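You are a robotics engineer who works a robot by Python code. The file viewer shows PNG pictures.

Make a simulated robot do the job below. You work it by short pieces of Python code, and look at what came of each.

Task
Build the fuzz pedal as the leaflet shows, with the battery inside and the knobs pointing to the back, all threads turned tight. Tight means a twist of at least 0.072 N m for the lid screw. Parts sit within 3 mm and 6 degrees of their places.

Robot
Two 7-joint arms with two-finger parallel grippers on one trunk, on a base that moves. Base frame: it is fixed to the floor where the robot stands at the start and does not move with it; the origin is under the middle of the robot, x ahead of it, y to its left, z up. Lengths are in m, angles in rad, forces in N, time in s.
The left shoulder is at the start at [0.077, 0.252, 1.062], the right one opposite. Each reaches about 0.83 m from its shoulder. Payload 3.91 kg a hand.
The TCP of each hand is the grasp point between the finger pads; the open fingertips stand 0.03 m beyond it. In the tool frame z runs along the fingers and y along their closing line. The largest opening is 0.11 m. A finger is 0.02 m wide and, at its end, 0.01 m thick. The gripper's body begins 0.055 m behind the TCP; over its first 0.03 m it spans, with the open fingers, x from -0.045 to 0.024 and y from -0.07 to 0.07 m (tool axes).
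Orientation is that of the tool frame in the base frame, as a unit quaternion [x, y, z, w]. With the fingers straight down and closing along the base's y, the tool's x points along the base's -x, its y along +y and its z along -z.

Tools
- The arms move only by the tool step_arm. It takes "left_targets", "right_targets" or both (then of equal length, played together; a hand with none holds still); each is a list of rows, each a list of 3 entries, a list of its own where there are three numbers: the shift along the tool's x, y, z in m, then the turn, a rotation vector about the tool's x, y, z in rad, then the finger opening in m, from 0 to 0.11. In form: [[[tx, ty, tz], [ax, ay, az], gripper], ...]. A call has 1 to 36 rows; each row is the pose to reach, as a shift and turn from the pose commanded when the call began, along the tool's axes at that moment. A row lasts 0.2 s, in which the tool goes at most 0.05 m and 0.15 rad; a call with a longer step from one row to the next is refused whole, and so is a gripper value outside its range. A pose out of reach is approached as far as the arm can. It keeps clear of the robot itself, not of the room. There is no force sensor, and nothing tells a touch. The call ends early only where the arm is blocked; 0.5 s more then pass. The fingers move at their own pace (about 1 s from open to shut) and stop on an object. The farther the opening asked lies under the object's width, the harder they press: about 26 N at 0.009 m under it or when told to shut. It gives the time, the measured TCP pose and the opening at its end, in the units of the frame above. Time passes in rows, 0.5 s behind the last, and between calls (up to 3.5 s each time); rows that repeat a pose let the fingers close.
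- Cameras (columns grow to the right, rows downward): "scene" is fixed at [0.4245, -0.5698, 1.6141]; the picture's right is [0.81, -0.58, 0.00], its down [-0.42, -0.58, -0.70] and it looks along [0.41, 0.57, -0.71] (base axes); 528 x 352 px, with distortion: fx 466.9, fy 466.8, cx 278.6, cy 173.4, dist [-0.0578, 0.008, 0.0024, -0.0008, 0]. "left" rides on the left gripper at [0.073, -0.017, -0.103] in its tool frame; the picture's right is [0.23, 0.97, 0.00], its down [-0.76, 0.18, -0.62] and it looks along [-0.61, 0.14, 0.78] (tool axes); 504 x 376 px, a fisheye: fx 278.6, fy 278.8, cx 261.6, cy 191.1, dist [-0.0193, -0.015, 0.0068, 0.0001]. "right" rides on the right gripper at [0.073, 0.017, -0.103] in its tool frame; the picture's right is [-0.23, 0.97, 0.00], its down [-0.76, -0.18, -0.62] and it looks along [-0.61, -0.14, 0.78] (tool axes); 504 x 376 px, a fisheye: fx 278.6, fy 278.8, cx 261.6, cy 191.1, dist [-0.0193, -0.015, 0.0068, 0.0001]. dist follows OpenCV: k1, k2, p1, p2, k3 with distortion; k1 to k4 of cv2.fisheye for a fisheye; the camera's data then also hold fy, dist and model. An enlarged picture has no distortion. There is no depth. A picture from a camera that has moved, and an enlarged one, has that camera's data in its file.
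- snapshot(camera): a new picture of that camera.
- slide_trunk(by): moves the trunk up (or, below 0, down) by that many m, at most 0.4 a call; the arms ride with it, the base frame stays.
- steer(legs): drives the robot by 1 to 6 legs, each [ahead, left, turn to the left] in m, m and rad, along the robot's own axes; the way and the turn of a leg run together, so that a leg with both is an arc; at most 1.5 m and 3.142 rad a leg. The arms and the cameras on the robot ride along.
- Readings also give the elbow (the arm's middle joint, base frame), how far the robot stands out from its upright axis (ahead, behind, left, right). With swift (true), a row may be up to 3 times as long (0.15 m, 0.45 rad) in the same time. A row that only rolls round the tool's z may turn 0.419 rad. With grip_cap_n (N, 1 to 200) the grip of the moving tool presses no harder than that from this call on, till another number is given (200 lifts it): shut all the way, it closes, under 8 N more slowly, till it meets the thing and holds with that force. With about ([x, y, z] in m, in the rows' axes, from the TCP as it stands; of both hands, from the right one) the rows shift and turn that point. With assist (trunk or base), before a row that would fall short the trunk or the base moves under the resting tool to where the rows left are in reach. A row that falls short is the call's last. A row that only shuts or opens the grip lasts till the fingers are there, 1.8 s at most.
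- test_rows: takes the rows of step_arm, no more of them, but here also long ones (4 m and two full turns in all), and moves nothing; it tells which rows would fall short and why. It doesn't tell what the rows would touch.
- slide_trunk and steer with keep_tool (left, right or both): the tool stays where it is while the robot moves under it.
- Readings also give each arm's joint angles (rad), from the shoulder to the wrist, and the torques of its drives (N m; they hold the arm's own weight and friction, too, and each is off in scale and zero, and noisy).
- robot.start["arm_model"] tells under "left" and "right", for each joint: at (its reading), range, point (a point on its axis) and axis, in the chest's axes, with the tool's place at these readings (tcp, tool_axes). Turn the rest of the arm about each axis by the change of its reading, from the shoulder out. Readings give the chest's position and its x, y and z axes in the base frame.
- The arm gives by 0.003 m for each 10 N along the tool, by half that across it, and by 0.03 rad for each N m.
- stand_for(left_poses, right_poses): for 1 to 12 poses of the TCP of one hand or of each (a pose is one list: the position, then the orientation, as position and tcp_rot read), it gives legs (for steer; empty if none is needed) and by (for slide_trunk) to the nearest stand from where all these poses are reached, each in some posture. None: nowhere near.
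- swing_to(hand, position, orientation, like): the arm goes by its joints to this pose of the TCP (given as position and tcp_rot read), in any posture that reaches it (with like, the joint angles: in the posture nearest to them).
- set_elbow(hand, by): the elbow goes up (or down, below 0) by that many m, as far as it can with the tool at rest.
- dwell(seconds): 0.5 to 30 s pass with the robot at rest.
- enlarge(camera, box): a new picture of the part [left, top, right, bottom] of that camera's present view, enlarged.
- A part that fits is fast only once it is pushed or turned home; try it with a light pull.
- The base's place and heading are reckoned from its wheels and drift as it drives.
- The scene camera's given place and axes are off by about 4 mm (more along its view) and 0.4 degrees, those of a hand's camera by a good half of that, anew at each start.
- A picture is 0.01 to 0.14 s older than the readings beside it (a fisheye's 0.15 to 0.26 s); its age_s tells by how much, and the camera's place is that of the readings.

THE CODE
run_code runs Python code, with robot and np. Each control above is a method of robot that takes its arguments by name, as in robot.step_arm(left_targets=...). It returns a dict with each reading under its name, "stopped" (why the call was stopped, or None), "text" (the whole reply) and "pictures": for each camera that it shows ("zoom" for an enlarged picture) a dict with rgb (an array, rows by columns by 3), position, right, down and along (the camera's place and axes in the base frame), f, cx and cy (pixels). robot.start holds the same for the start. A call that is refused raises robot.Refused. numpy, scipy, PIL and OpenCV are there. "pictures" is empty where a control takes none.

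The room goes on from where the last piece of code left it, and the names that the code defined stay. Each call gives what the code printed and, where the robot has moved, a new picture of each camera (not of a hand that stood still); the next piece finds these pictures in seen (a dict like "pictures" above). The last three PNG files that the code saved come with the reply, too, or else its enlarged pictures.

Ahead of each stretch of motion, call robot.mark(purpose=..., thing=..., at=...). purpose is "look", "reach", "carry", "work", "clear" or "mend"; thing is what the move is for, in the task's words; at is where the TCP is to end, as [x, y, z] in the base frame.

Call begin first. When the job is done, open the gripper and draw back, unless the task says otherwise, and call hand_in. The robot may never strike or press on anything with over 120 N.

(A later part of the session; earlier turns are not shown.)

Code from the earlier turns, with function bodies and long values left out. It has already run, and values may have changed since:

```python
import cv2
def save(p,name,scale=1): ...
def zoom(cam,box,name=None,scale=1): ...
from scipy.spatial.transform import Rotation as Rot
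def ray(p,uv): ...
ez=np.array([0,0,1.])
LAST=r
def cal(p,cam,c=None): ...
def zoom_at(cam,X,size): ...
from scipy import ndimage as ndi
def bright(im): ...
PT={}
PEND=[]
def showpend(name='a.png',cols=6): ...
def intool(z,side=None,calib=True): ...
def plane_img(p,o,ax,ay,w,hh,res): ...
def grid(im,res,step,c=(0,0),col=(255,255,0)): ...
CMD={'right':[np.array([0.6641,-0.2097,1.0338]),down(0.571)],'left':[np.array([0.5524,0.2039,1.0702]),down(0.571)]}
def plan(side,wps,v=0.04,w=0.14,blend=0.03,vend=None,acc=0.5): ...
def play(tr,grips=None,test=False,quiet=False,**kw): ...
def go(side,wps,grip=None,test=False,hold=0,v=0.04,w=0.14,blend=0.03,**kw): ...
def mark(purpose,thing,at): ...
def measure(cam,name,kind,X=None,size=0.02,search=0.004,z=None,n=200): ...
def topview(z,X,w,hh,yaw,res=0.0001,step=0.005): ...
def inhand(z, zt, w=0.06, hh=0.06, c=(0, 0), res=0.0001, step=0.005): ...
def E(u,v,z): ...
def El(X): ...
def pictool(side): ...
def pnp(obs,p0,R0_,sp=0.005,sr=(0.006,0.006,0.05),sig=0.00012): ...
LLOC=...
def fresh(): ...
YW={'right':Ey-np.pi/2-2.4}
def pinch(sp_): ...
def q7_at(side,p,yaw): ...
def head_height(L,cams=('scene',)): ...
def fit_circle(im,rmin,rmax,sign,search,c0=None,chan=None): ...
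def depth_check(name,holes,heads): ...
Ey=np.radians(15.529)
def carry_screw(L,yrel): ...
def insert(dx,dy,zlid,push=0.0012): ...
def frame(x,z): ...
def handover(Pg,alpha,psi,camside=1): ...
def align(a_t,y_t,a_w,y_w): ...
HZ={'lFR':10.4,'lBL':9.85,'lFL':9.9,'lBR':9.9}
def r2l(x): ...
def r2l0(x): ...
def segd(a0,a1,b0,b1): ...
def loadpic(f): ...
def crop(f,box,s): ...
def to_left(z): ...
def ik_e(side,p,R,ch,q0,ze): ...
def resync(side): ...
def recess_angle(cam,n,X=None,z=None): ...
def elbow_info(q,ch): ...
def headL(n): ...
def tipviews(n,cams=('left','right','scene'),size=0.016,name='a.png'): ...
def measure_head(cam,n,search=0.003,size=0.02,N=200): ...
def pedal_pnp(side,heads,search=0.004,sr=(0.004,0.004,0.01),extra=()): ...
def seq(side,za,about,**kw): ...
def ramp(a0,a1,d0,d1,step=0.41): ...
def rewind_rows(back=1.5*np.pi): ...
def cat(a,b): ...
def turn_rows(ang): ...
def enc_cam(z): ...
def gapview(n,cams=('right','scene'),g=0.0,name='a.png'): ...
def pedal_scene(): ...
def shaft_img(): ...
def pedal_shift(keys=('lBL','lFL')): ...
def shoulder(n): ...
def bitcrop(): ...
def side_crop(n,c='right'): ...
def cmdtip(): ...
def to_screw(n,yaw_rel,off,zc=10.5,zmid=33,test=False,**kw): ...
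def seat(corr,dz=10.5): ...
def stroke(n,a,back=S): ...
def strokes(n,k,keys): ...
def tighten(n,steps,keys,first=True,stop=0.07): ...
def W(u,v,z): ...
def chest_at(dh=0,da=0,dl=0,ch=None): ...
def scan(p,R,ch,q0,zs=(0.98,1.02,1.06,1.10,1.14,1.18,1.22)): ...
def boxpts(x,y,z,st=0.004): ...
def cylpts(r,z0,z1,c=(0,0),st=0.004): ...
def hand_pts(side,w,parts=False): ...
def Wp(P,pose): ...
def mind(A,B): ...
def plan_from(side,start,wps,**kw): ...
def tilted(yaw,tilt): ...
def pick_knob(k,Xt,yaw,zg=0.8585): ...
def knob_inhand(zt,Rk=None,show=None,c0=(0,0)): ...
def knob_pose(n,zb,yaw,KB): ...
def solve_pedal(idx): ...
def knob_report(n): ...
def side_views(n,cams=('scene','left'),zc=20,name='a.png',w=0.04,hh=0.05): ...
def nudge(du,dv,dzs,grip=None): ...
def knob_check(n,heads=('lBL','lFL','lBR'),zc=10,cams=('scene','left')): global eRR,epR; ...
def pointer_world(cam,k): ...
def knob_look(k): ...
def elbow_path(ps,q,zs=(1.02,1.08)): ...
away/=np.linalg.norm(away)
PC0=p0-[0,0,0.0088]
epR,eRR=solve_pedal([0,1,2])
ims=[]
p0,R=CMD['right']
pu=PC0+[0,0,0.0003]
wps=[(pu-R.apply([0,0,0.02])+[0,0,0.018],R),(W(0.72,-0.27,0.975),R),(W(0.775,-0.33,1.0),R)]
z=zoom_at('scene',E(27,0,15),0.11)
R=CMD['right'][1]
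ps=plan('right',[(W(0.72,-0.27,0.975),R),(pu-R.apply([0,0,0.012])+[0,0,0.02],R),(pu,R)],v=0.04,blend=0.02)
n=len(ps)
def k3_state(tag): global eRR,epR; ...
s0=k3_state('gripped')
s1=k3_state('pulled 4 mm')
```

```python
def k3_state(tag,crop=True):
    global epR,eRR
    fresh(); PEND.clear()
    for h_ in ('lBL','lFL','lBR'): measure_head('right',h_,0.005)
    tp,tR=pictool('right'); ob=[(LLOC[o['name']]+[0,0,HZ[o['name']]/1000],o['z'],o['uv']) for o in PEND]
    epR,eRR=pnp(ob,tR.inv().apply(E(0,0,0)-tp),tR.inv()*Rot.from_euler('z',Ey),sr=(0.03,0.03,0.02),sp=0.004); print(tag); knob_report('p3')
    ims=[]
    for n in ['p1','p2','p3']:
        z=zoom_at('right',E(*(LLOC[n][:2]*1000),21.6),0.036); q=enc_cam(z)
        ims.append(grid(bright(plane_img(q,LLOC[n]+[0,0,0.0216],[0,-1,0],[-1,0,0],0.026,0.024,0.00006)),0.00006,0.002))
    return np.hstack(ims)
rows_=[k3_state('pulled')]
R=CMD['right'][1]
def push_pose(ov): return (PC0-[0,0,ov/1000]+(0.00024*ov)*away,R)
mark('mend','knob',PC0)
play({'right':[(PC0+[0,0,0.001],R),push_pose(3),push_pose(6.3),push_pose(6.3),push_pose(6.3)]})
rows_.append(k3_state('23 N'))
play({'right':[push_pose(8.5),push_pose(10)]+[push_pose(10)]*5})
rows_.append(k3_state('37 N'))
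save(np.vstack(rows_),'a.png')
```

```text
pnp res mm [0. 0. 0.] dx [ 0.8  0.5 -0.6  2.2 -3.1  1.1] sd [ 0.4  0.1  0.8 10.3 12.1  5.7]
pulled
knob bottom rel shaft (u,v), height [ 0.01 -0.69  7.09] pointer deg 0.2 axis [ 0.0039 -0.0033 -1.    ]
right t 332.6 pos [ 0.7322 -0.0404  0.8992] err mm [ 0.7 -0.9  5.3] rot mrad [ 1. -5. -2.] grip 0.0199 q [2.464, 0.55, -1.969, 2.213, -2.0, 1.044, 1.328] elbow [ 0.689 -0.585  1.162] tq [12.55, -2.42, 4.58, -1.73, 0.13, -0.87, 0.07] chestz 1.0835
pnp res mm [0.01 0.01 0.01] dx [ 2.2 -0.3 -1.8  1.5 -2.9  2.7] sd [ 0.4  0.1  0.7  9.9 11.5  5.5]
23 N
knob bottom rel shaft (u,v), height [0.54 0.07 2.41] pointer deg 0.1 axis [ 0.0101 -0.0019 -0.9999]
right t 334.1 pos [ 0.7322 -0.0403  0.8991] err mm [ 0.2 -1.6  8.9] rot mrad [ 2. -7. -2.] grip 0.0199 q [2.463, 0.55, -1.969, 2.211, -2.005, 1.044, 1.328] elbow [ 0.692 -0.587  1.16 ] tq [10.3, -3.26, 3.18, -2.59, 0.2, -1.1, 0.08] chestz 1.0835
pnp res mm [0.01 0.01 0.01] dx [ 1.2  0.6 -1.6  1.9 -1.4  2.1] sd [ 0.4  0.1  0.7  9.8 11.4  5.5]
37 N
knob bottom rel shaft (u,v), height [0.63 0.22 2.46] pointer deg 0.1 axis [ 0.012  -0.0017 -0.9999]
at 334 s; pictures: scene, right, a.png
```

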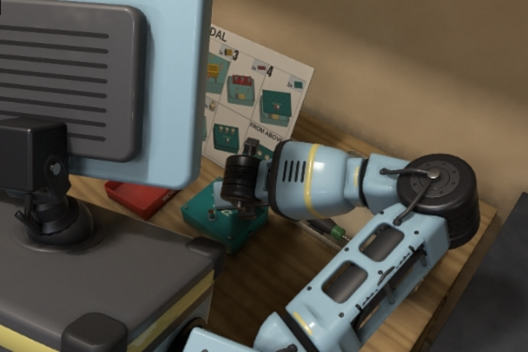

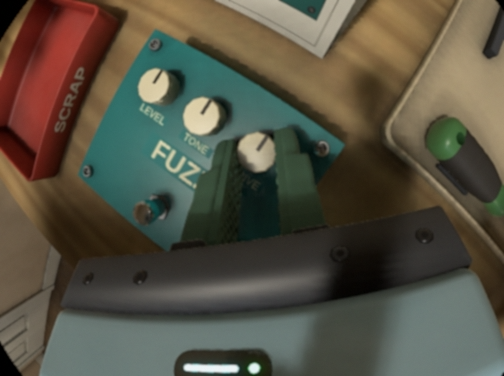

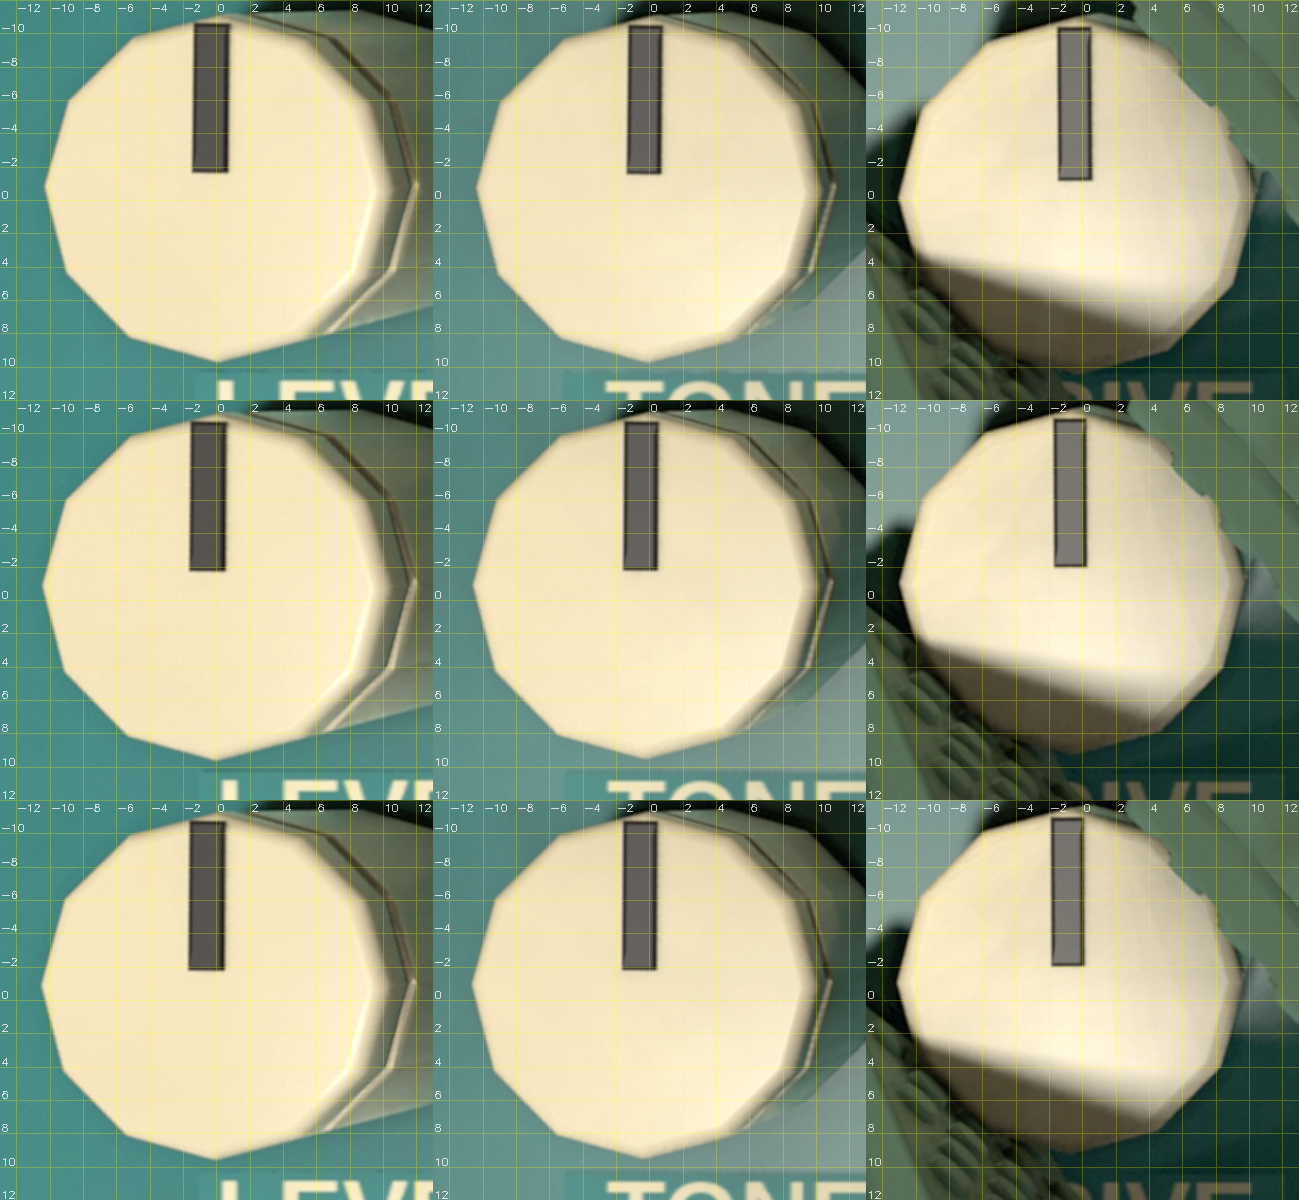

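```python
mark('work','knob',pu+[0,0,0.003])
play({'right':[push_pose(5),(pu-[0,0,0.0005],R),(pu+[0,0,0.0032],R),(pu+[0,0,0.0032],R),(pu+[0,0,0.0032],R)]})
a=k3_state('pulled 3.2'); save(a,'b.png')
s2=zoom_at('scene',E(0,0,10),0.19)['rgb']; save(np.hstack([s0,s2]),'a.png',1.5)
```

```text
right t 335.2 pos [ 0.7312 -0.0384  0.9031] err mm [ 0.4  2.4 -0.6] rot mrad [-4. -2.  2.] grip 0.0199 q [2.471, 0.553, -1.957, 2.211, -1.976, 1.051, 1.312] elbow [ 0.687 -0.586  1.166] tq [16.47, -0.58, 7.09, -2.13, -0.39, -0.75, 0.11] chestz 1.0831
pnp res mm [0.01 0.01 0.  ] dx [ 1.2 -0.7 -0.6  1.3 -3.1  2.2] sd [ 0.4  0.1  0.7  9.9 11.8  5.5]
pulled 3.2
knob bottom rel shaft (u,v), height [0.22 0.2  6.84] pointer deg 0.2 axis [ 0.0036 -0.0056 -1.    ]
at 335 s; pictures: scene, right, b.png, a.png
```

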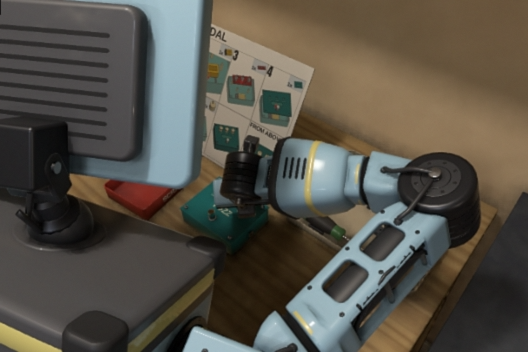

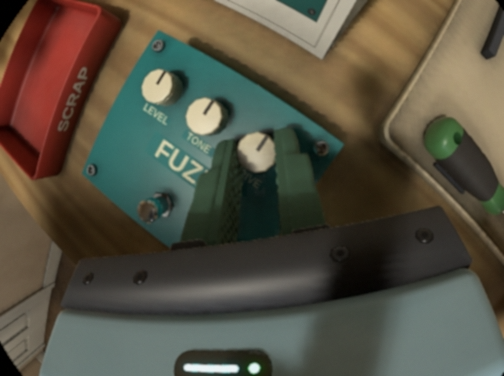

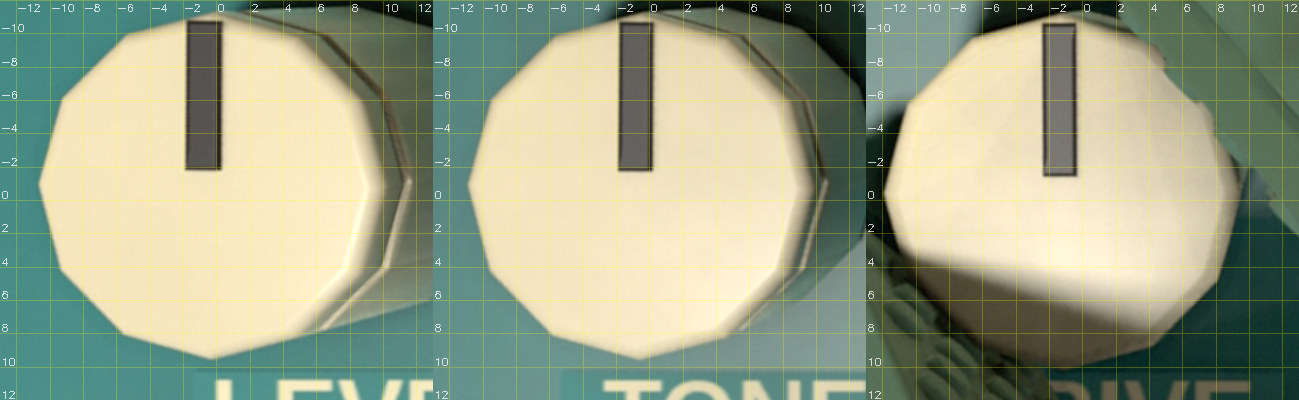

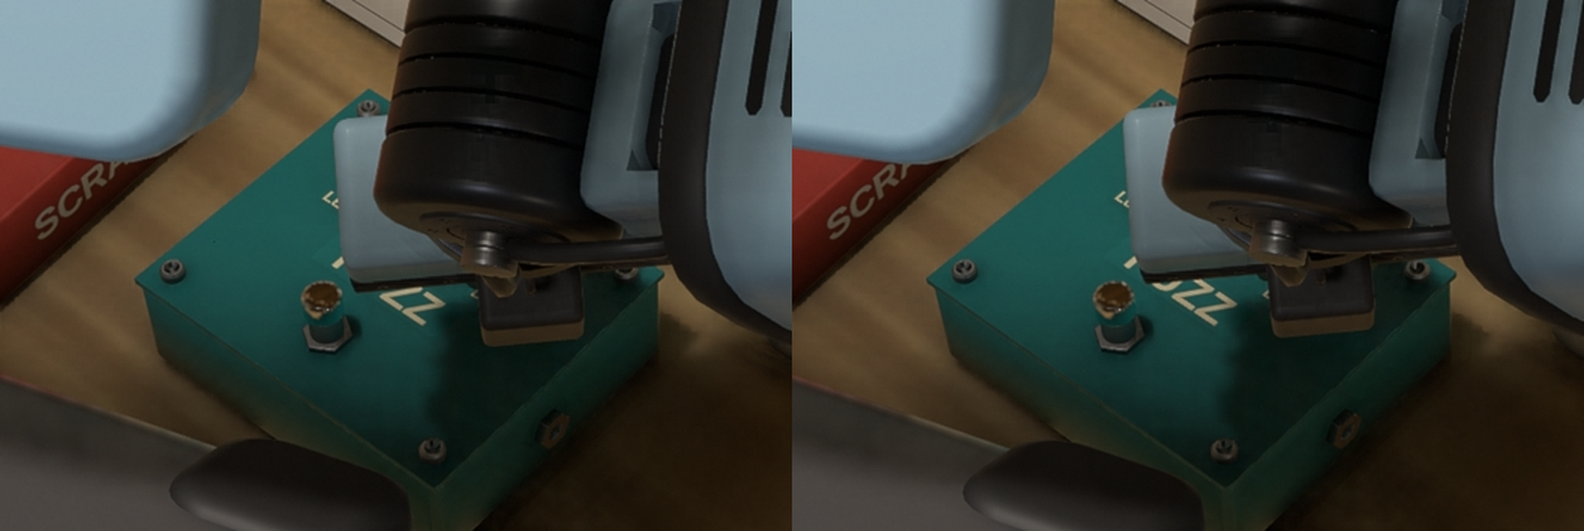

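```python
p0,R=CMD['right']; yV=Ey+np.radians(-105); KBv=np.array([0.0003,0.0002,0.0365])
hovV,RV=knob_pose('p3',4.0+20,yV,KBv)
mark('mend','knob',hovV-[0,0,0.02])
play({'right':[(p0,R)]},{'right':[0.028]})
go('right',[(p0+[0,0,0.014],R),(hovV,RV)],hold=2,v=0.03,blend=0.008); YW['right']=yV
fresh()
def knob_row(name='a.png'):
    z=zoom_at('scene',E(27,0,15),0.11); im=topview(z,E(27.15,0,21.5),0.104,0.044,Ey,res=0.00007,step=0.002); save(im,name)
knob_row()
PEND.clear()
for n in ['lFL','lBR','lFR']:
    o=measure_head('scene',n,0.004); print(n,El(o['X']).round(2))
```

```text
right t 335.8 pos [ 0.731  -0.0402  0.9048] err mm [0.2 0.6 1.1] rot mrad [-4. -2.  2.] grip 0.0278 q [2.471, 0.553, -1.955, 2.213, -1.974, 1.051, 1.312] elbow [ 0.688 -0.586  1.164] tq [16.61, -0.18, 6.69, -2.97, -0.34, -0.23, 0.03] chestz 1.0832
right t 338.1 pos [ 0.7382 -0.0292  0.9198] err mm [ 0.7  1.1 -1.3] rot mrad [ 1. -1. -1.] grip 0.0278 q [2.464, 0.37, -1.89, 1.784, -1.29, 1.326, 0.321] elbow [ 0.689 -0.526  1.174] tq [18.42, 0.86, 6.52, -4.15, 0.04, -0.15, 0.06] chestz 1.0879
lFL [-49.88  62.45   7.45]
lBR [ 50.33 -62.33   7.45]
lFR [-49.9  -62.45   7.45]
at 338 s; pictures: scene, right, a.png
```

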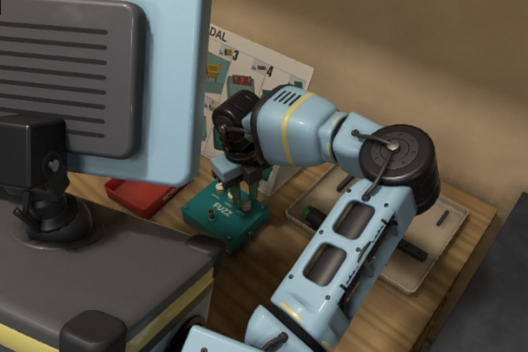

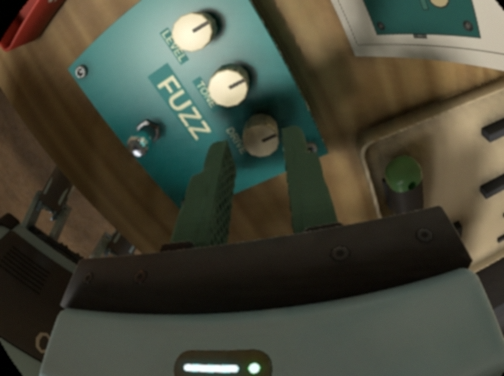

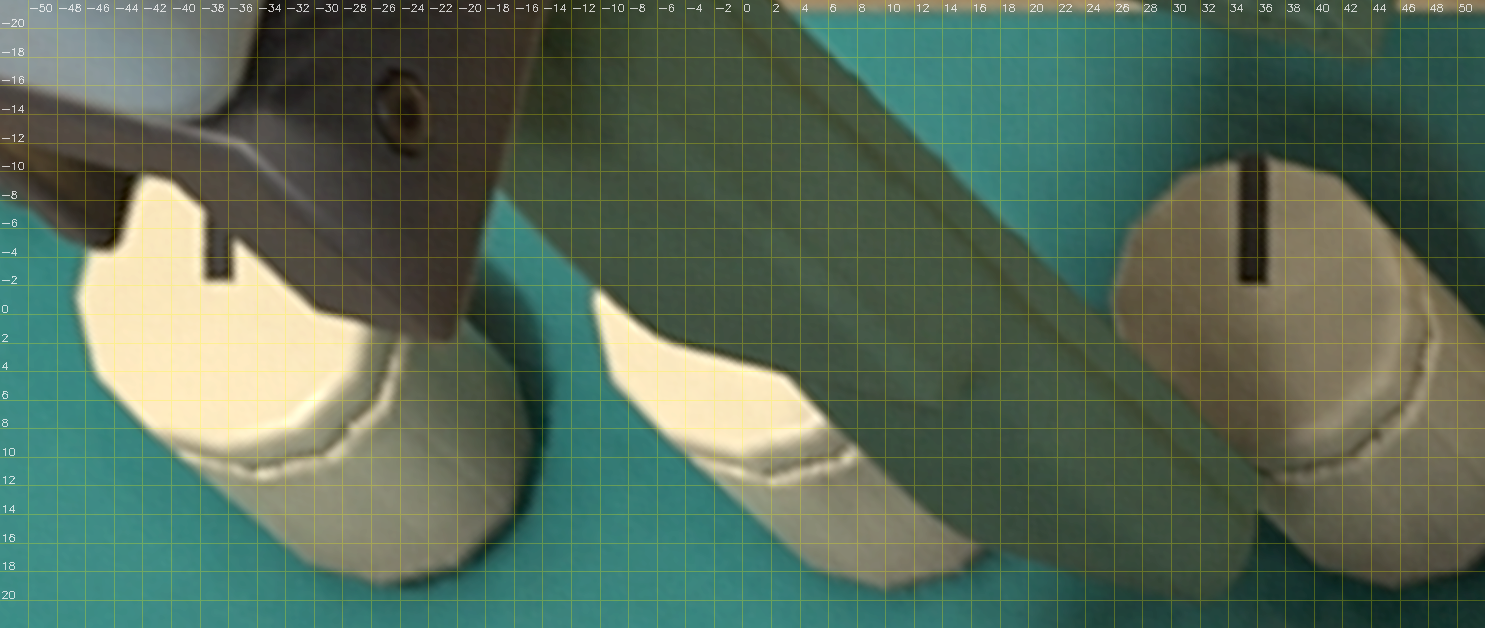

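```python
PEND.clear()
for h_ in ('lFL','lBR'): measure_head('right',h_,0.004)
epR,eRR=solve_pedal([0,1]); showpend('c.png')
ims=[]
for c in ['scene','right']:
    z=zoom_at(c,E(22,0,8),0.125); q=enc_cam(z); print(c,(q['position']*1000).round(1))
    ims.append(grid(bright(plane_img(q,np.array([0.025,0,0.003]),[0,-1,0],[-1,0,0],0.12,0.056,0.00008)),0.00008,0.004,(0,-0.025)))
save(np.vstack(ims),'a.png')
z=zoom('left',[150,100,330,240]); save(z,'b.png',2)
```

```text
pnp res mm [0.01 0.02] dx [  1.7   1.1  -0.2   1.1   0.7 -17.1] sd [0.1 0.1 0.2 4.  4.  2.1]
scene [-419.7 -479.8  750.7]
right [ 63.5  28.4 161.3]
at 338 s; pictures: c.png, a.png, b.png
```

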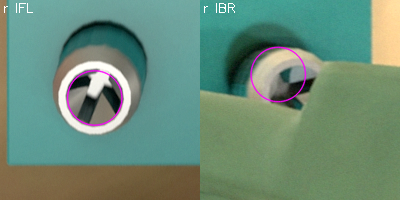

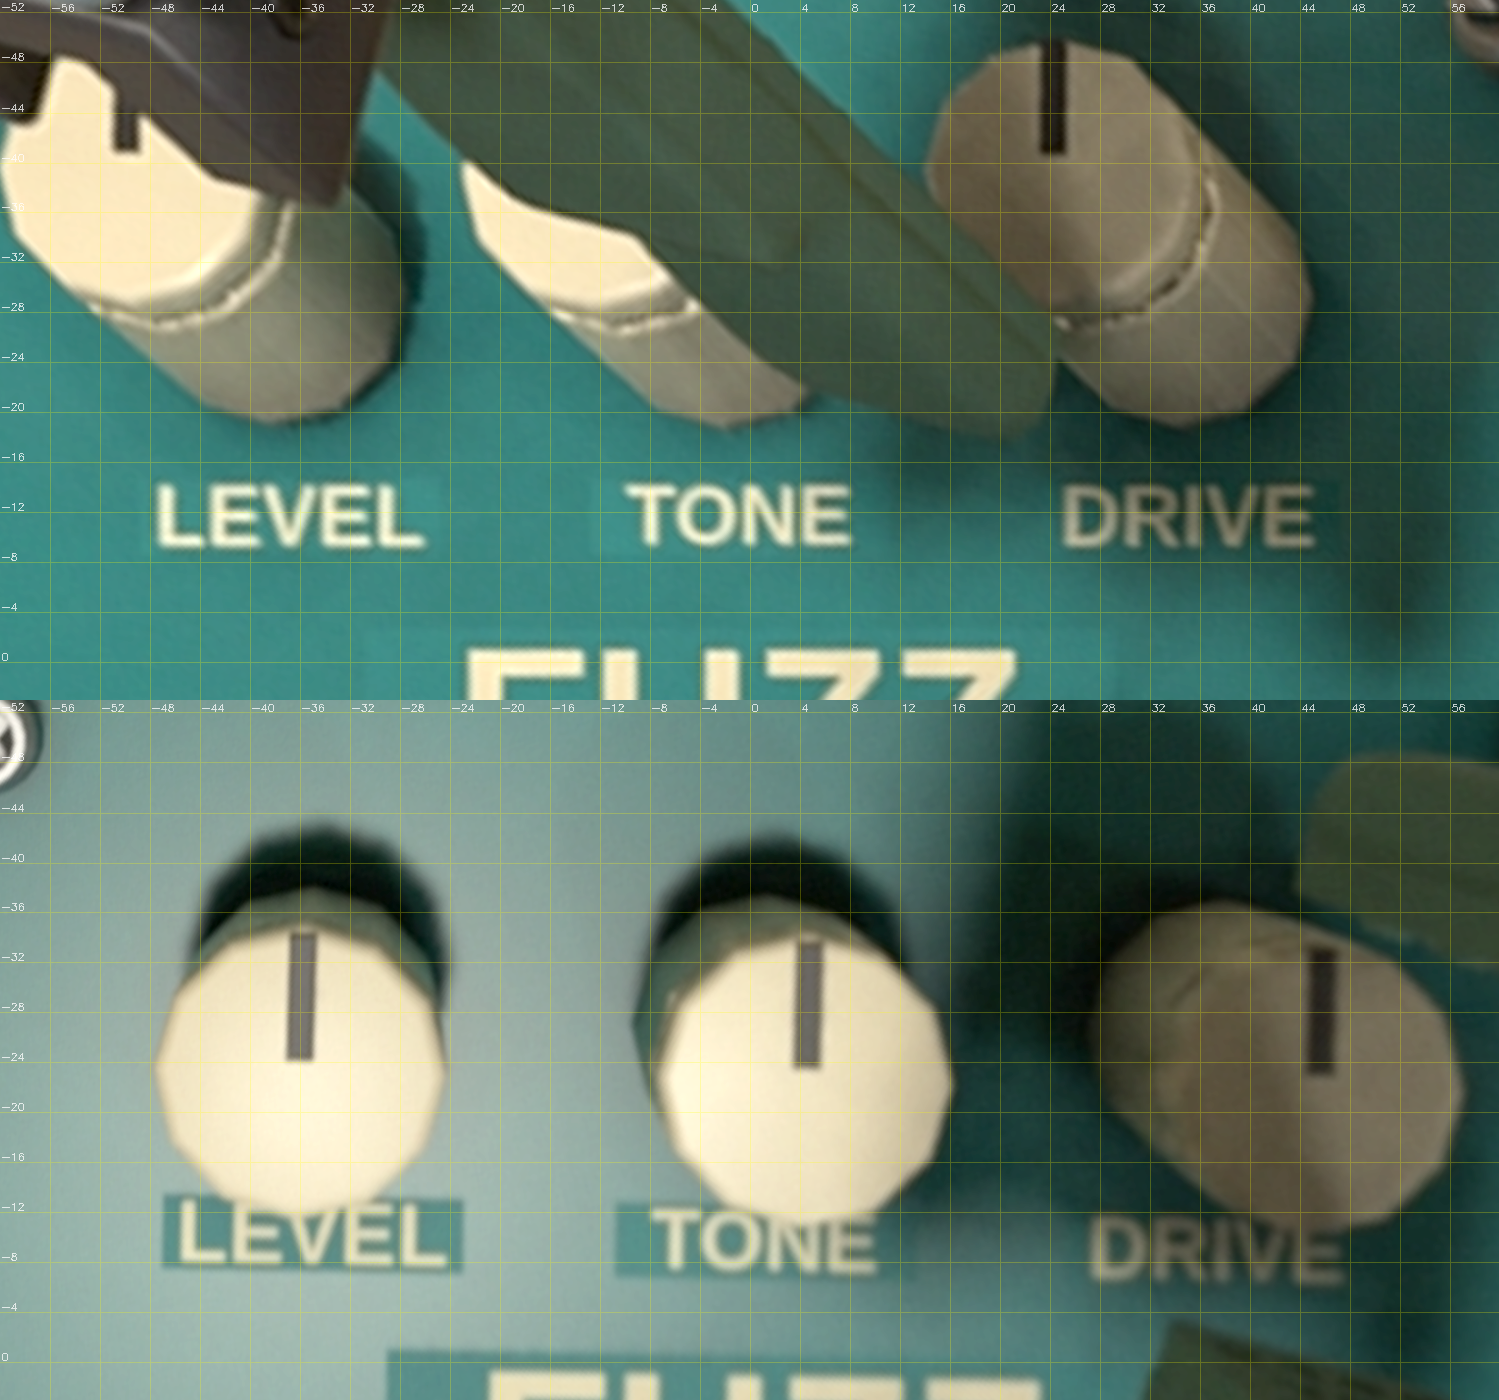

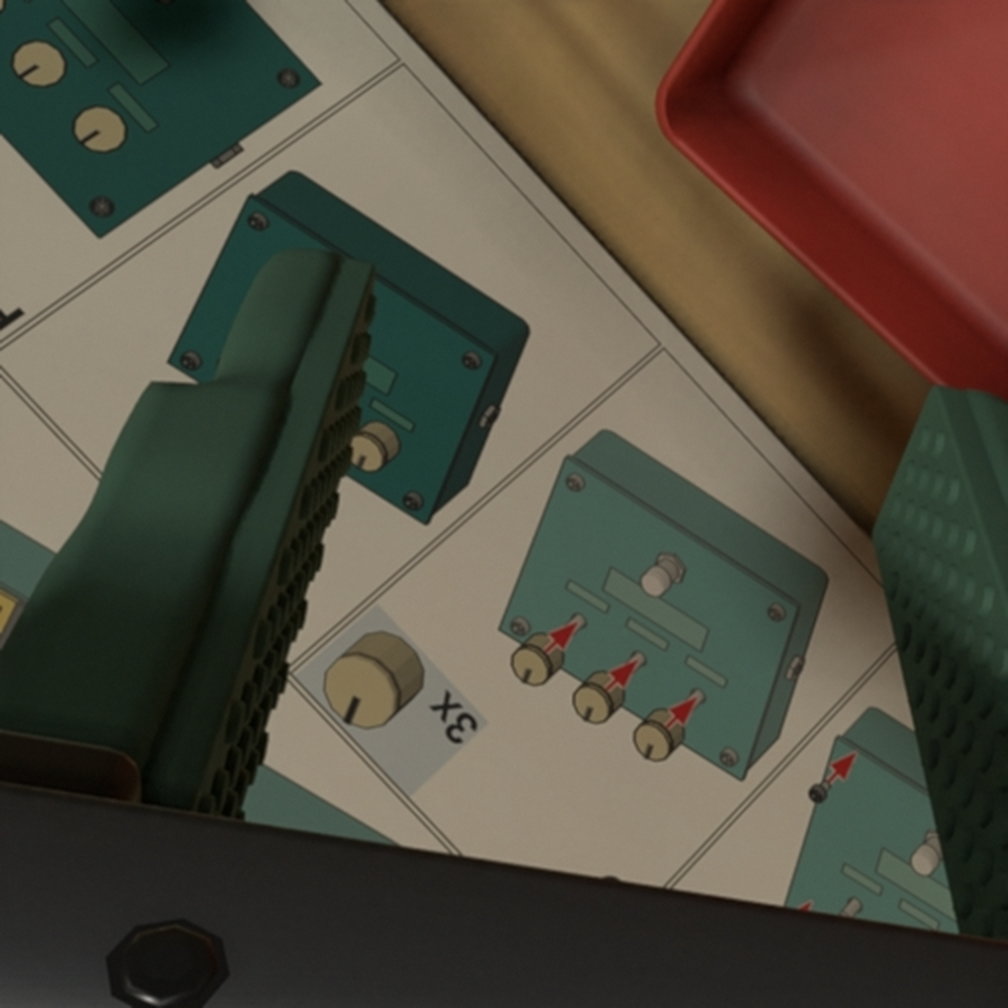

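```python
PT['k3']=E(27.6,-36,21.2); PEND.clear()
o=measure('right','k3','knob',size=0.036,search=0.004); showpend('b.png')
def top_in_tool(o,ztop):
    tp,tR=pictool('right'); o_,d_=ray(intool(o['z']),o['uv']); n_=tR.inv().apply(ez); s=((ztop-(CMD['right'][0][2]+tp[2]+LAST['right_position'][2])/3)-o_@n_)/(d_@n_); return o_+s*d_
Xt=top_in_tool(o,E(0,0,21.2)[2]); print(Xt*1000)
save(inhand(zoom_at('right',PT['k3'],0.05),Xt[2],0.06,0.04,res=0.0001),'a.png')
```

```text
[ 0.3157  1.6767 38.3781]
at 338 s; pictures: b.png, a.png
```

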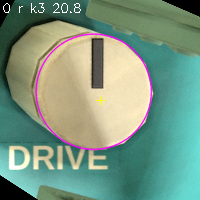

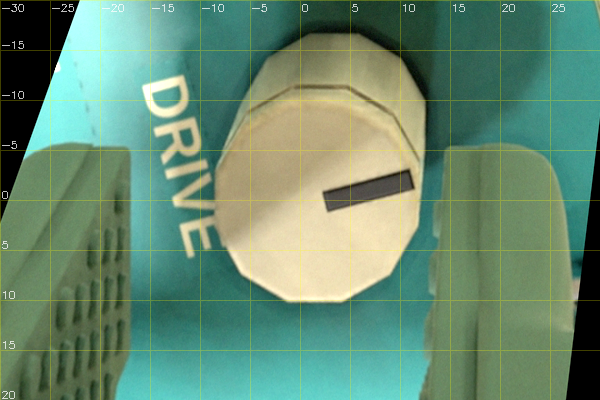

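```python
p0,R=CMD['right']; PN=p0+R.apply([-0.0003,0.0014,0])-[0,0,0.0205]
ps=plan('right',[(np.r_[PN[:2],p0[2]-0.005],R),(PN,R)],v=0.012,blend=0.002); n=len(ps)
play({'right':ps+[ps[-1]]*2},{'right':[0.028]*(n+1)+[0.0]})
def scene_feats():
    fresh(); out={}
    for nm,X,s in [('k3',E(27,-36,14),0.05),('k1',E(27,36,14),0.05),('BR',E(50,-62.5,5),0.03),('FR',E(-50,-62.5,5),0.03),('FL',E(-50,62.5,5),0.03),('text',E(-5,0,3),0.05)]:
        z=zoom_at('scene',X,s); q=cal(z,'scene'); d=X-q['position']; d[2]=0; d/=np.linalg.norm(d); out[nm]=plane_img(q,X,np.cross(d,ez),-ez,0.03,0.044,0.0001)
    return out
F0=scene_feats()
mark('work','knob',PN)
play({'right':[(PN-[0,0,d/1000],R) for d in (2,5,5,5,5)]})
F1=scene_feats()
play({'right':[(PN-[0,0,d/1000],R) for d in (7.5,7.5,7.5,7.5)]})
F2=scene_feats()
play({'right':[(PN-[0,0,d/1000],R) for d in (4,1,0,0,0)]})
F3=scene_feats()
save(np.vstack([np.hstack([grid(bright(F[k]),0.0001,0.005) for F in (F0,F1,F2,F3)]) for k in ('k3','k1')]),'a.png')
```

```text
right t 339.9 pos [ 0.739  -0.0297  0.9007] err mm [0.1 0.9 0.1] rot mrad [ 1. -1. -4.] grip 0.0199 q [2.431, 0.37, -1.909, 1.789, -1.328, 1.299, 0.33] elbow [ 0.695 -0.522  1.166] tq [18.57, 0.26, 6.2, -3.03, -0.03, 0.07, 0.14] chestz 1.0879
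right t 341.0 pos [ 0.7387 -0.0298  0.9004] err mm [-0.2  0.8  4.8] rot mrad [ 4. -4. -4.] grip 0.0198 q [2.431, 0.37, -1.909, 1.791, -1.332, 1.297, 0.333] elbow [ 0.695 -0.522  1.166] tq [14.44, 0.04, 4.93, -3.29, -0.02, -0.53, 0.02] chestz 1.0869
right t 341.9 pos [ 0.7386 -0.0296  0.9004] err mm [-0.3  1.   7.3] rot mrad [ 3. -6. -4.] grip 0.0198 q [2.454, 0.363, -1.925, 1.787, -1.311, 1.286, 0.326] elbow [ 0.692 -0.523  1.17 ] tq [13.2, -0.97, 3.92, -3.24, -0.39, -1.29, 0.15] chestz 1.0844
right t 343.0 pos [ 0.7388 -0.0294  0.9006] err mm [-0.1  1.2 -0. ] rot mrad [ 0. -3. -5.] grip 0.0198 q [2.454, 0.365, -1.923, 1.787, -1.307, 1.29, 0.325] elbow [ 0.692 -0.523  1.17 ] tq [18.6, 0.03, 6.96, -4.59, -0.32, -0.61, 0.21] chestz 1.0832
at 343 s; pictures: scene, right, a.png
```

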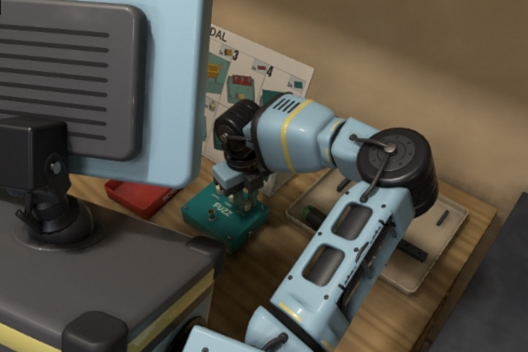

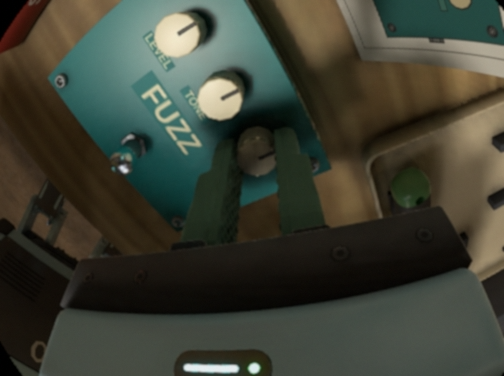

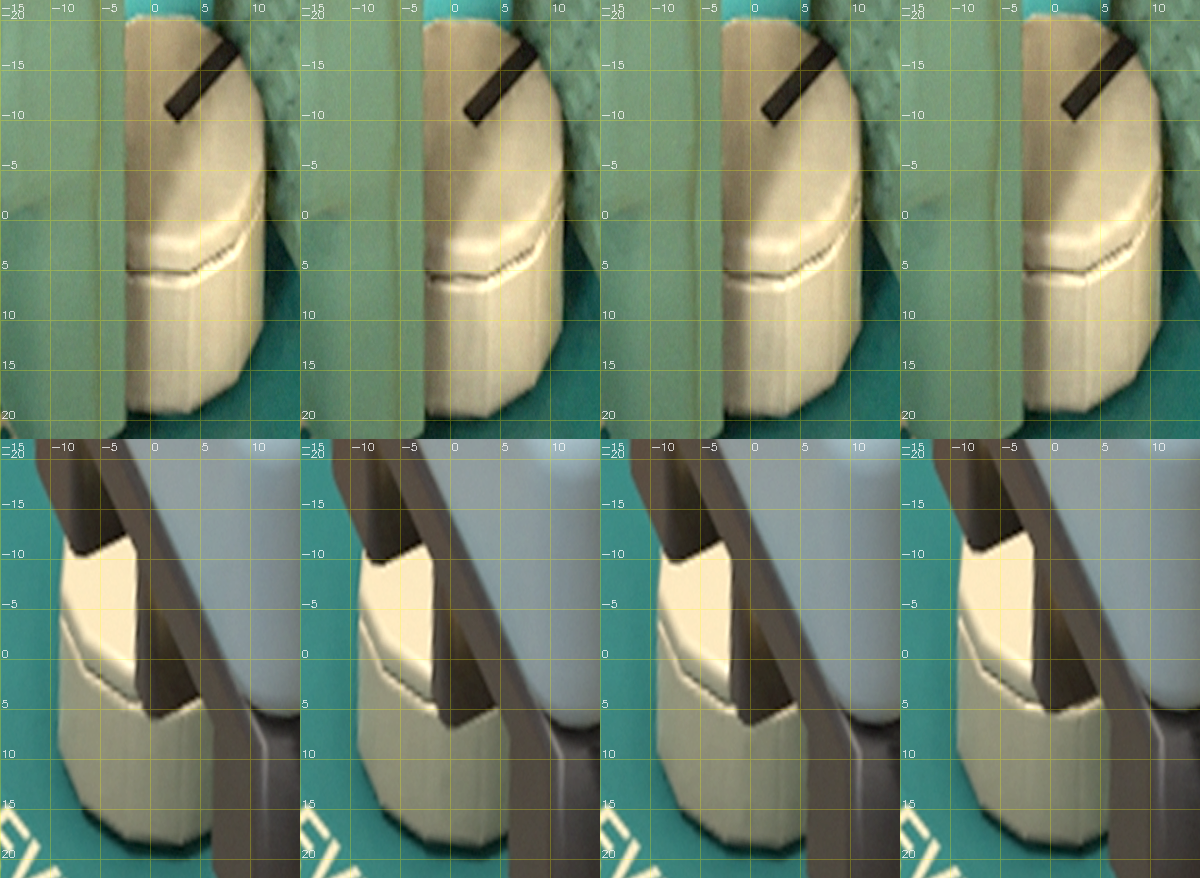

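```python
ROI={'k3':(130,420,135,280),'k1':(350,430,40,170),'BR':(120,330,70,230),'FR':(120,330,70,230),'FL':(120,330,70,230),'text':(100,420,20,200)}
def shifts(Fa,Fb):
    out={}
    for k,(y0,y1,x0,x1) in ROI.items():
        a=Fa[k].astype(np.float32).mean(2); b=Fb[k].astype(np.float32).mean(2); f=lambda g: ndi.gaussian_filter(np.log(g+10),2)-ndi.gaussian_filter(np.log(g+10),10)
        a,b=f(a),f(b); t=a[y0:y1,x0:x1]; m=cv2.matchTemplate(np.pad(b,60,mode='edge')[y0+10:y1+75,x0+40:x1+80],t,cv2.TM_CCOEFF_NORMED); i=np.unravel_index(m.argmax(),m.shape)
        out[k]=(round((i[1]-20)*0.1,1),round(-(i[0]-50)*0.1,1),round(float(m.max()),2))
    return out
for F in (F1,F2,F3): print(shifts(F0,F))
play({'right':[(PN+[0,0,d/1000],R) for d in (0.5,1.0,1.5,1.5,1.5)]})
F4=scene_feats(); print('right, up, score',shifts(F3,F4))
save(np.vstack([np.hstack([grid(bright(F[k]),0.0001,0.005) for k in ROI]) for F in (F3,F4)]),'a.png')
```

```text
{'k3': (np.float64(-0.1), np.float64(-0.4), 0.97), 'k1': (np.float64(-0.1), np.float64(-0.1), 0.99), 'BR': (np.float64(0.0), np.float64(0.0), 1.0), 'FR': (np.float64(0.0), np.float64(0.0), 0.99), 'FL': (np.float64(0.0), np.float64(0.0), 1.0), 'text': (np.float64(0.0), np.float64(0.0), 1.0)}
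{'k3': (np.float64(-0.3), np.float64(-0.3), 0.97), 'k1': (np.float64(-0.2), np.float64(-0.2), 0.98), 'BR': (np.float64(0.0), np.float64(0.0), 1.0), 'FR': (np.float64(0.0), np.float64(0.0), 0.99), 'FL': (np.float64(0.0), np.float64(0.0), 1.0), 'text': (np.float64(0.0), np.float64(0.0), 1.0)}
{'k3': (np.float64(-0.3), np.float64(0.2), 0.98), 'k1': (np.float64(-0.2), np.float64(0.0), 0.99), 'BR': (np.float64(0.0), np.float64(0.0), 0.99), 'FR': (np.float64(0.0), np.float64(0.0), 0.99), 'FL': (np.float64(0.0), np.float64(0.0), 1.0), 'text': (np.float64(0.0), np.float64(0.0), 1.0)}
right t 344.1 pos [ 0.7388 -0.0294  0.901 ] err mm [-0.1  1.2 -1.1] rot mrad [ 0. -3. -5.] grip 0.0198 q [2.456, 0.365, -1.923, 1.789, -1.309, 1.29, 0.326] elbow [ 0.69  -0.524  1.168] tq [20.52, 0.66, 7.58, -3.81, -0.05, -0.15, 0.1] chestz 1.0832
right, up, score {'k3': (np.float64(0.0), np.float64(0.4), 0.98), 'k1': (np.float64(0.0), np.float64(0.3), 0.98), 'BR': (np.float64(0.0), np.float64(0.0), 1.0), 'FR': (np.float64(0.0), np.float64(0.0), 0.99), 'FL': (np.float64(0.0), np.float64(0.0), 1.0), 'text': (np.float64(0.0), np.float64(0.0), 1.0)}
at 344 s; pictures: scene, a.png
```

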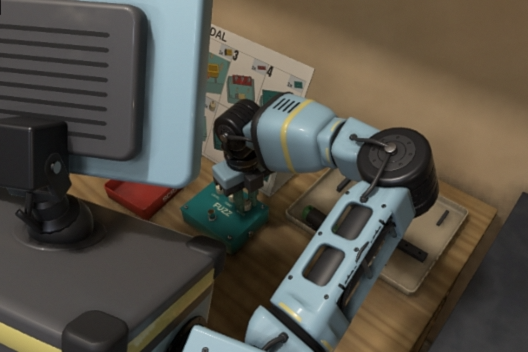

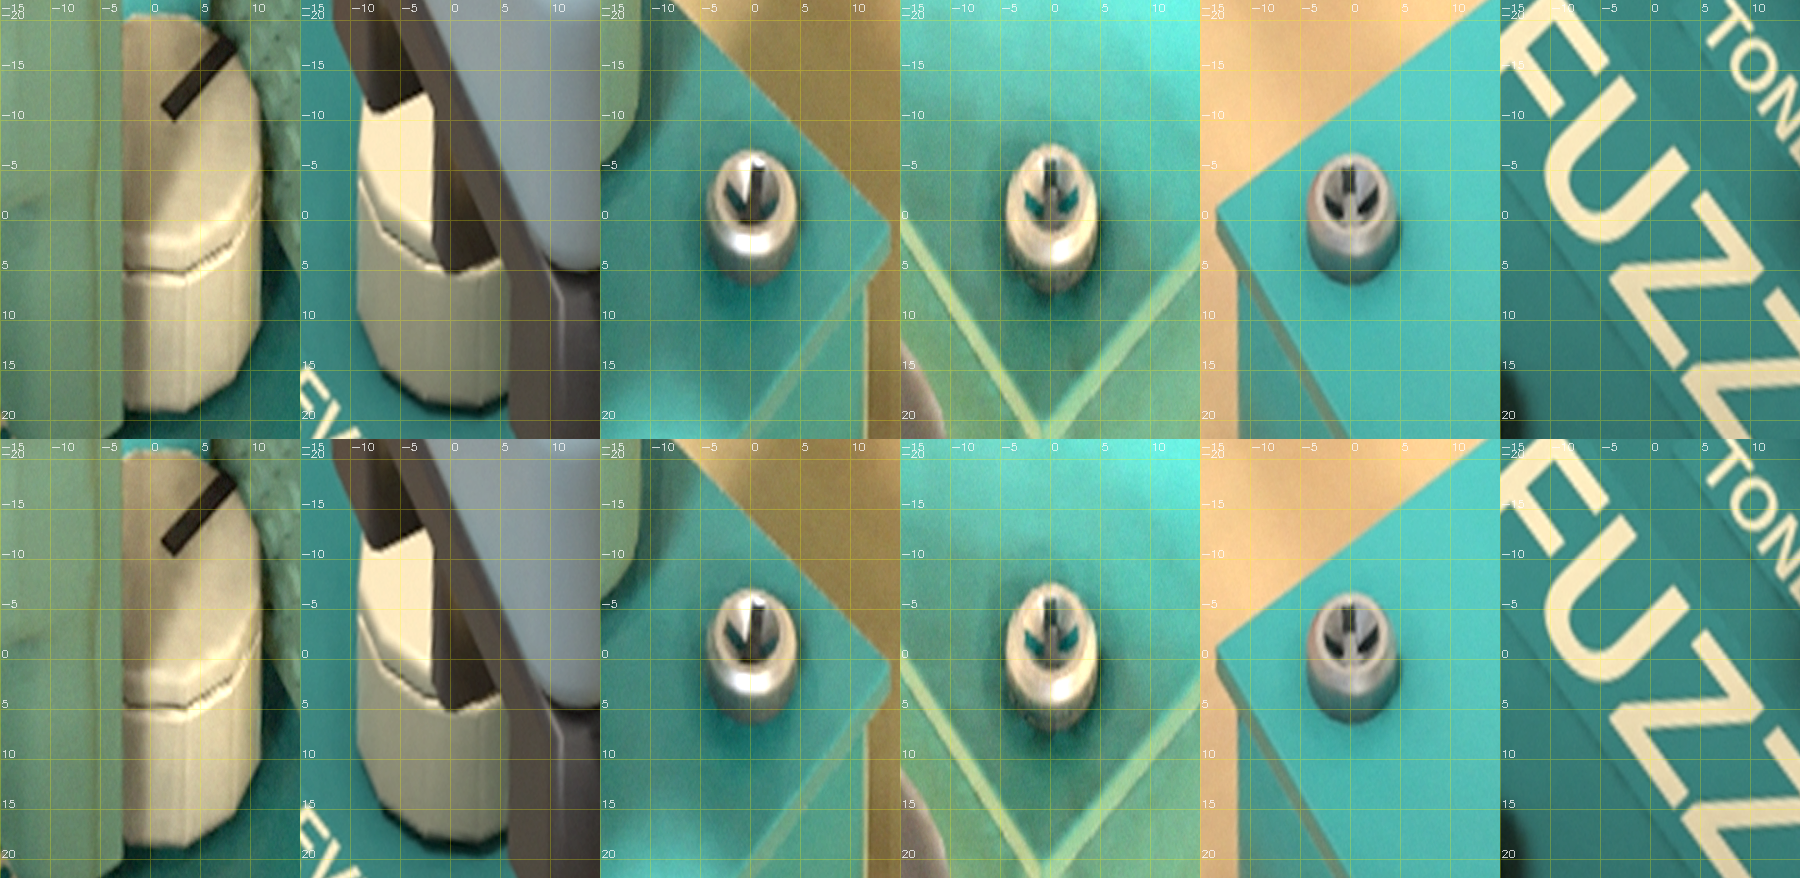

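```python
play({'right':[(PN+[0,0,d/1000],R) for d in (1.9,2.3,2.7,2.7,2.7)]})
F5=scene_feats(); print('right, up, score',{k:tuple(float(x) for x in v) for k,v in shifts(F3,F5).items()})
save(np.vstack([np.hstack([grid(bright(F[k]),0.0001,0.005) for k in ROI]) for F in (F3,F5)]),'a.png')
```

```text
right t 345.2 pos [ 0.7392 -0.0297  0.9044] err mm [0.3 0.9 1.1] rot mrad [ 1. -1. -5.] grip 0.0198 q [2.459, 0.367, -1.918, 1.787, -1.304, 1.293, 0.323] elbow [ 0.693 -0.523  1.172] tq [18.31, 0.16, 6.93, -3.39, 0.0, -0.3, 0.12] chestz 1.0832
right, up, score {'k3': (0.1, 4.1, 0.95), 'k1': (0.0, 0.3, 0.99), 'BR': (0.0, 0.6, 0.98), 'FR': (0.3, 0.3, 0.97), 'FL': (0.0, 0.0, 1.0), 'text': (0.1, 0.3, 1.0)}
at 345 s; pictures: scene, right, a.png
```

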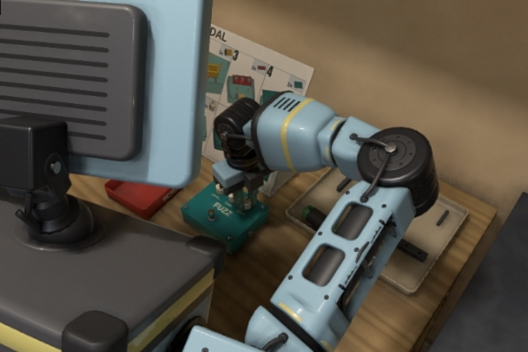

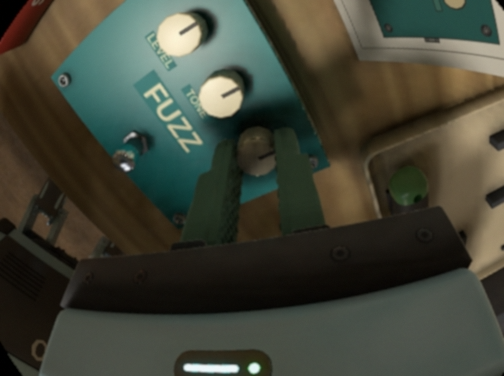

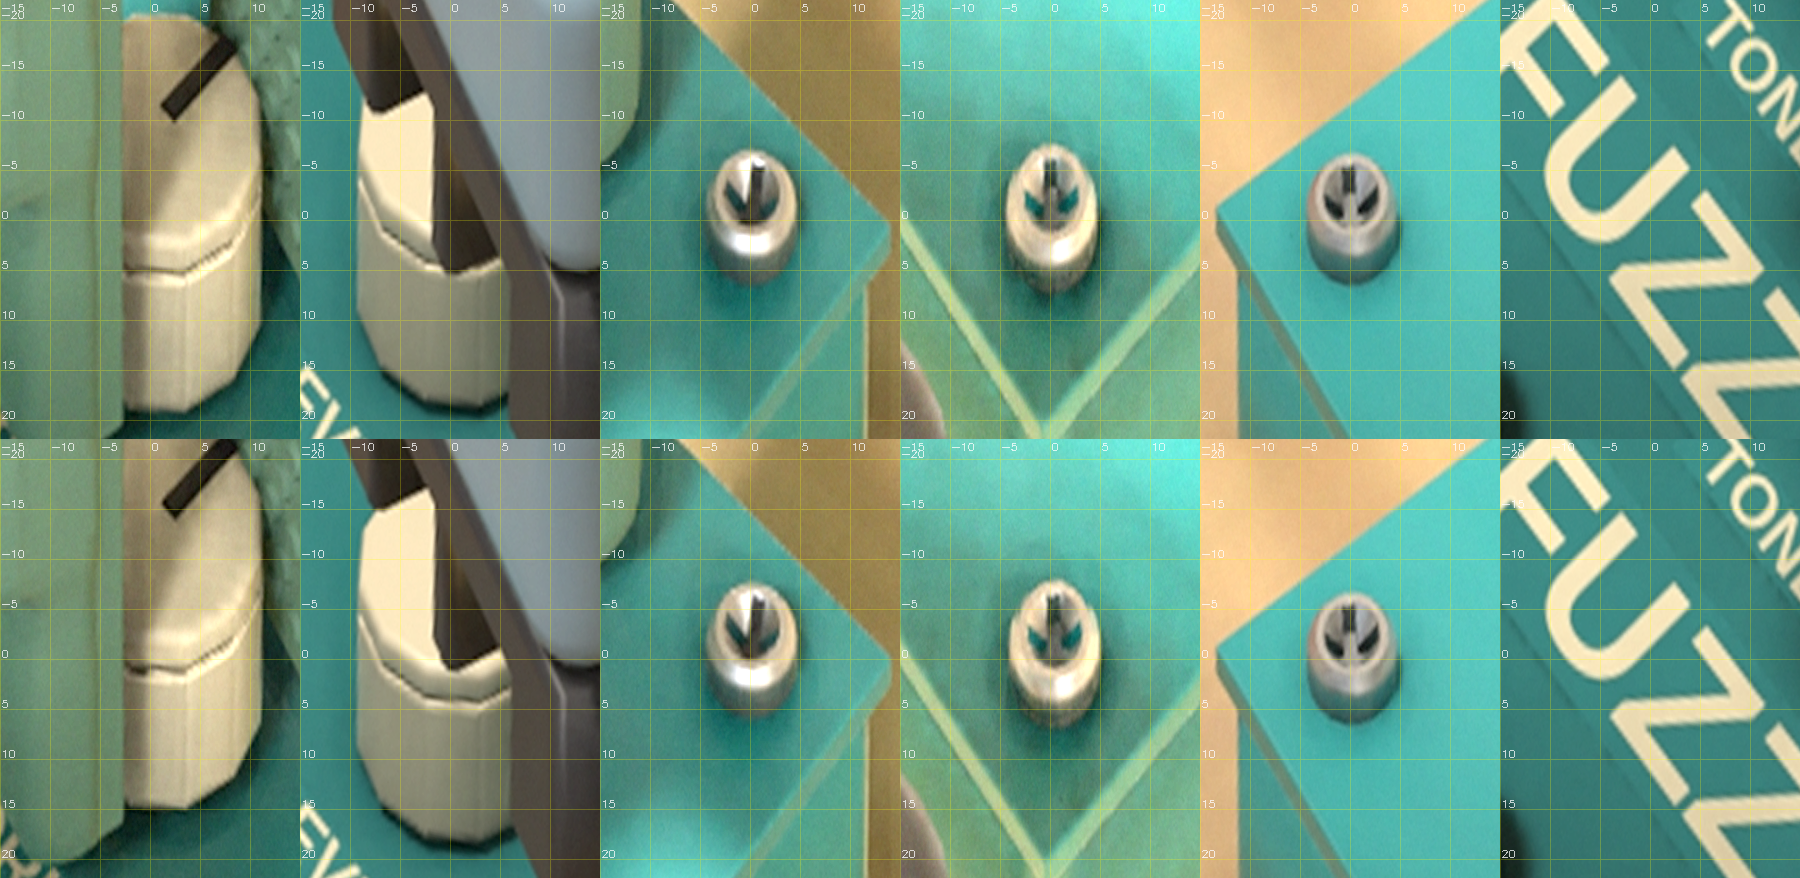

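```python
R=CMD['right'][1]; PN2=PN+W(0.0003,0.0,0)
mark('mend','knob',PN2)
play({'right':[(PN2-[0,0,d/1000],R) for d in (-0.5,2.5,5.5,5.5,5.5,8,8,8,8)]})
F6=scene_feats(); print({k:tuple(float(x) for x in v) for k,v in shifts(F2,F6).items()})
mark('clear','knob',PN2+[0,0,0.02])
play({'right':[(PN2-[0,0,d/1000],R) for d in (4.5,2.5,2.5,2.5)]},{'right':[0,0,0,0.028]})
F7=scene_feats(); print({k:tuple(float(x) for x in v) for k,v in shifts(F0,F7).items()})
save(np.vstack([np.hstack([grid(bright(F[k]),0.0001,0.005) for k in ROI]) for F in (F6,F7)]),'a.png')
```

```text
right t 347.1 pos [ 0.7387 -0.0284  0.8988] err mm [-0.5  2.1  6.2] rot mrad [ 6. -6. -4.] grip 0.0198 q [2.449, 0.365, -1.923, 1.787, -1.318, 1.286, 0.328] elbow [ 0.695 -0.52   1.17 ] tq [12.83, -1.72, 3.77, -2.51, -0.12, -0.93, 0.07] chestz 1.0836
{'k3': (-0.1, 0.0, 0.97), 'k1': (-0.1, 0.2, 0.99), 'BR': (0.0, 0.6, 0.98), 'FR': (0.3, 0.3, 0.97), 'FL': (0.0, 0.0, 1.0), 'text': (0.1, 0.3, 0.99)}
right t 348.2 pos [ 0.7394 -0.029   0.8971] err mm [ 0.2  1.5 -1. ] rot mrad [ 3. -3. -2.] grip 0.0278 q [2.447, 0.365, -1.923, 1.789, -1.319, 1.286, 0.328] elbow [ 0.696 -0.525  1.165] tq [18.64, -0.23, 6.72, -3.27, 0.01, -0.18, 0.1] chestz 1.0827
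{'k3': (-0.4, 0.0, 0.92), 'k1': (-0.3, 0.0, 0.96), 'BR': (0.0, 0.6, 0.97), 'FR': (0.3, 0.3, 0.97), 'FL': (0.0, 0.0, 0.99), 'text': (0.1, 0.3, 1.0)}
at 348 s; pictures: scene, right, a.png
```

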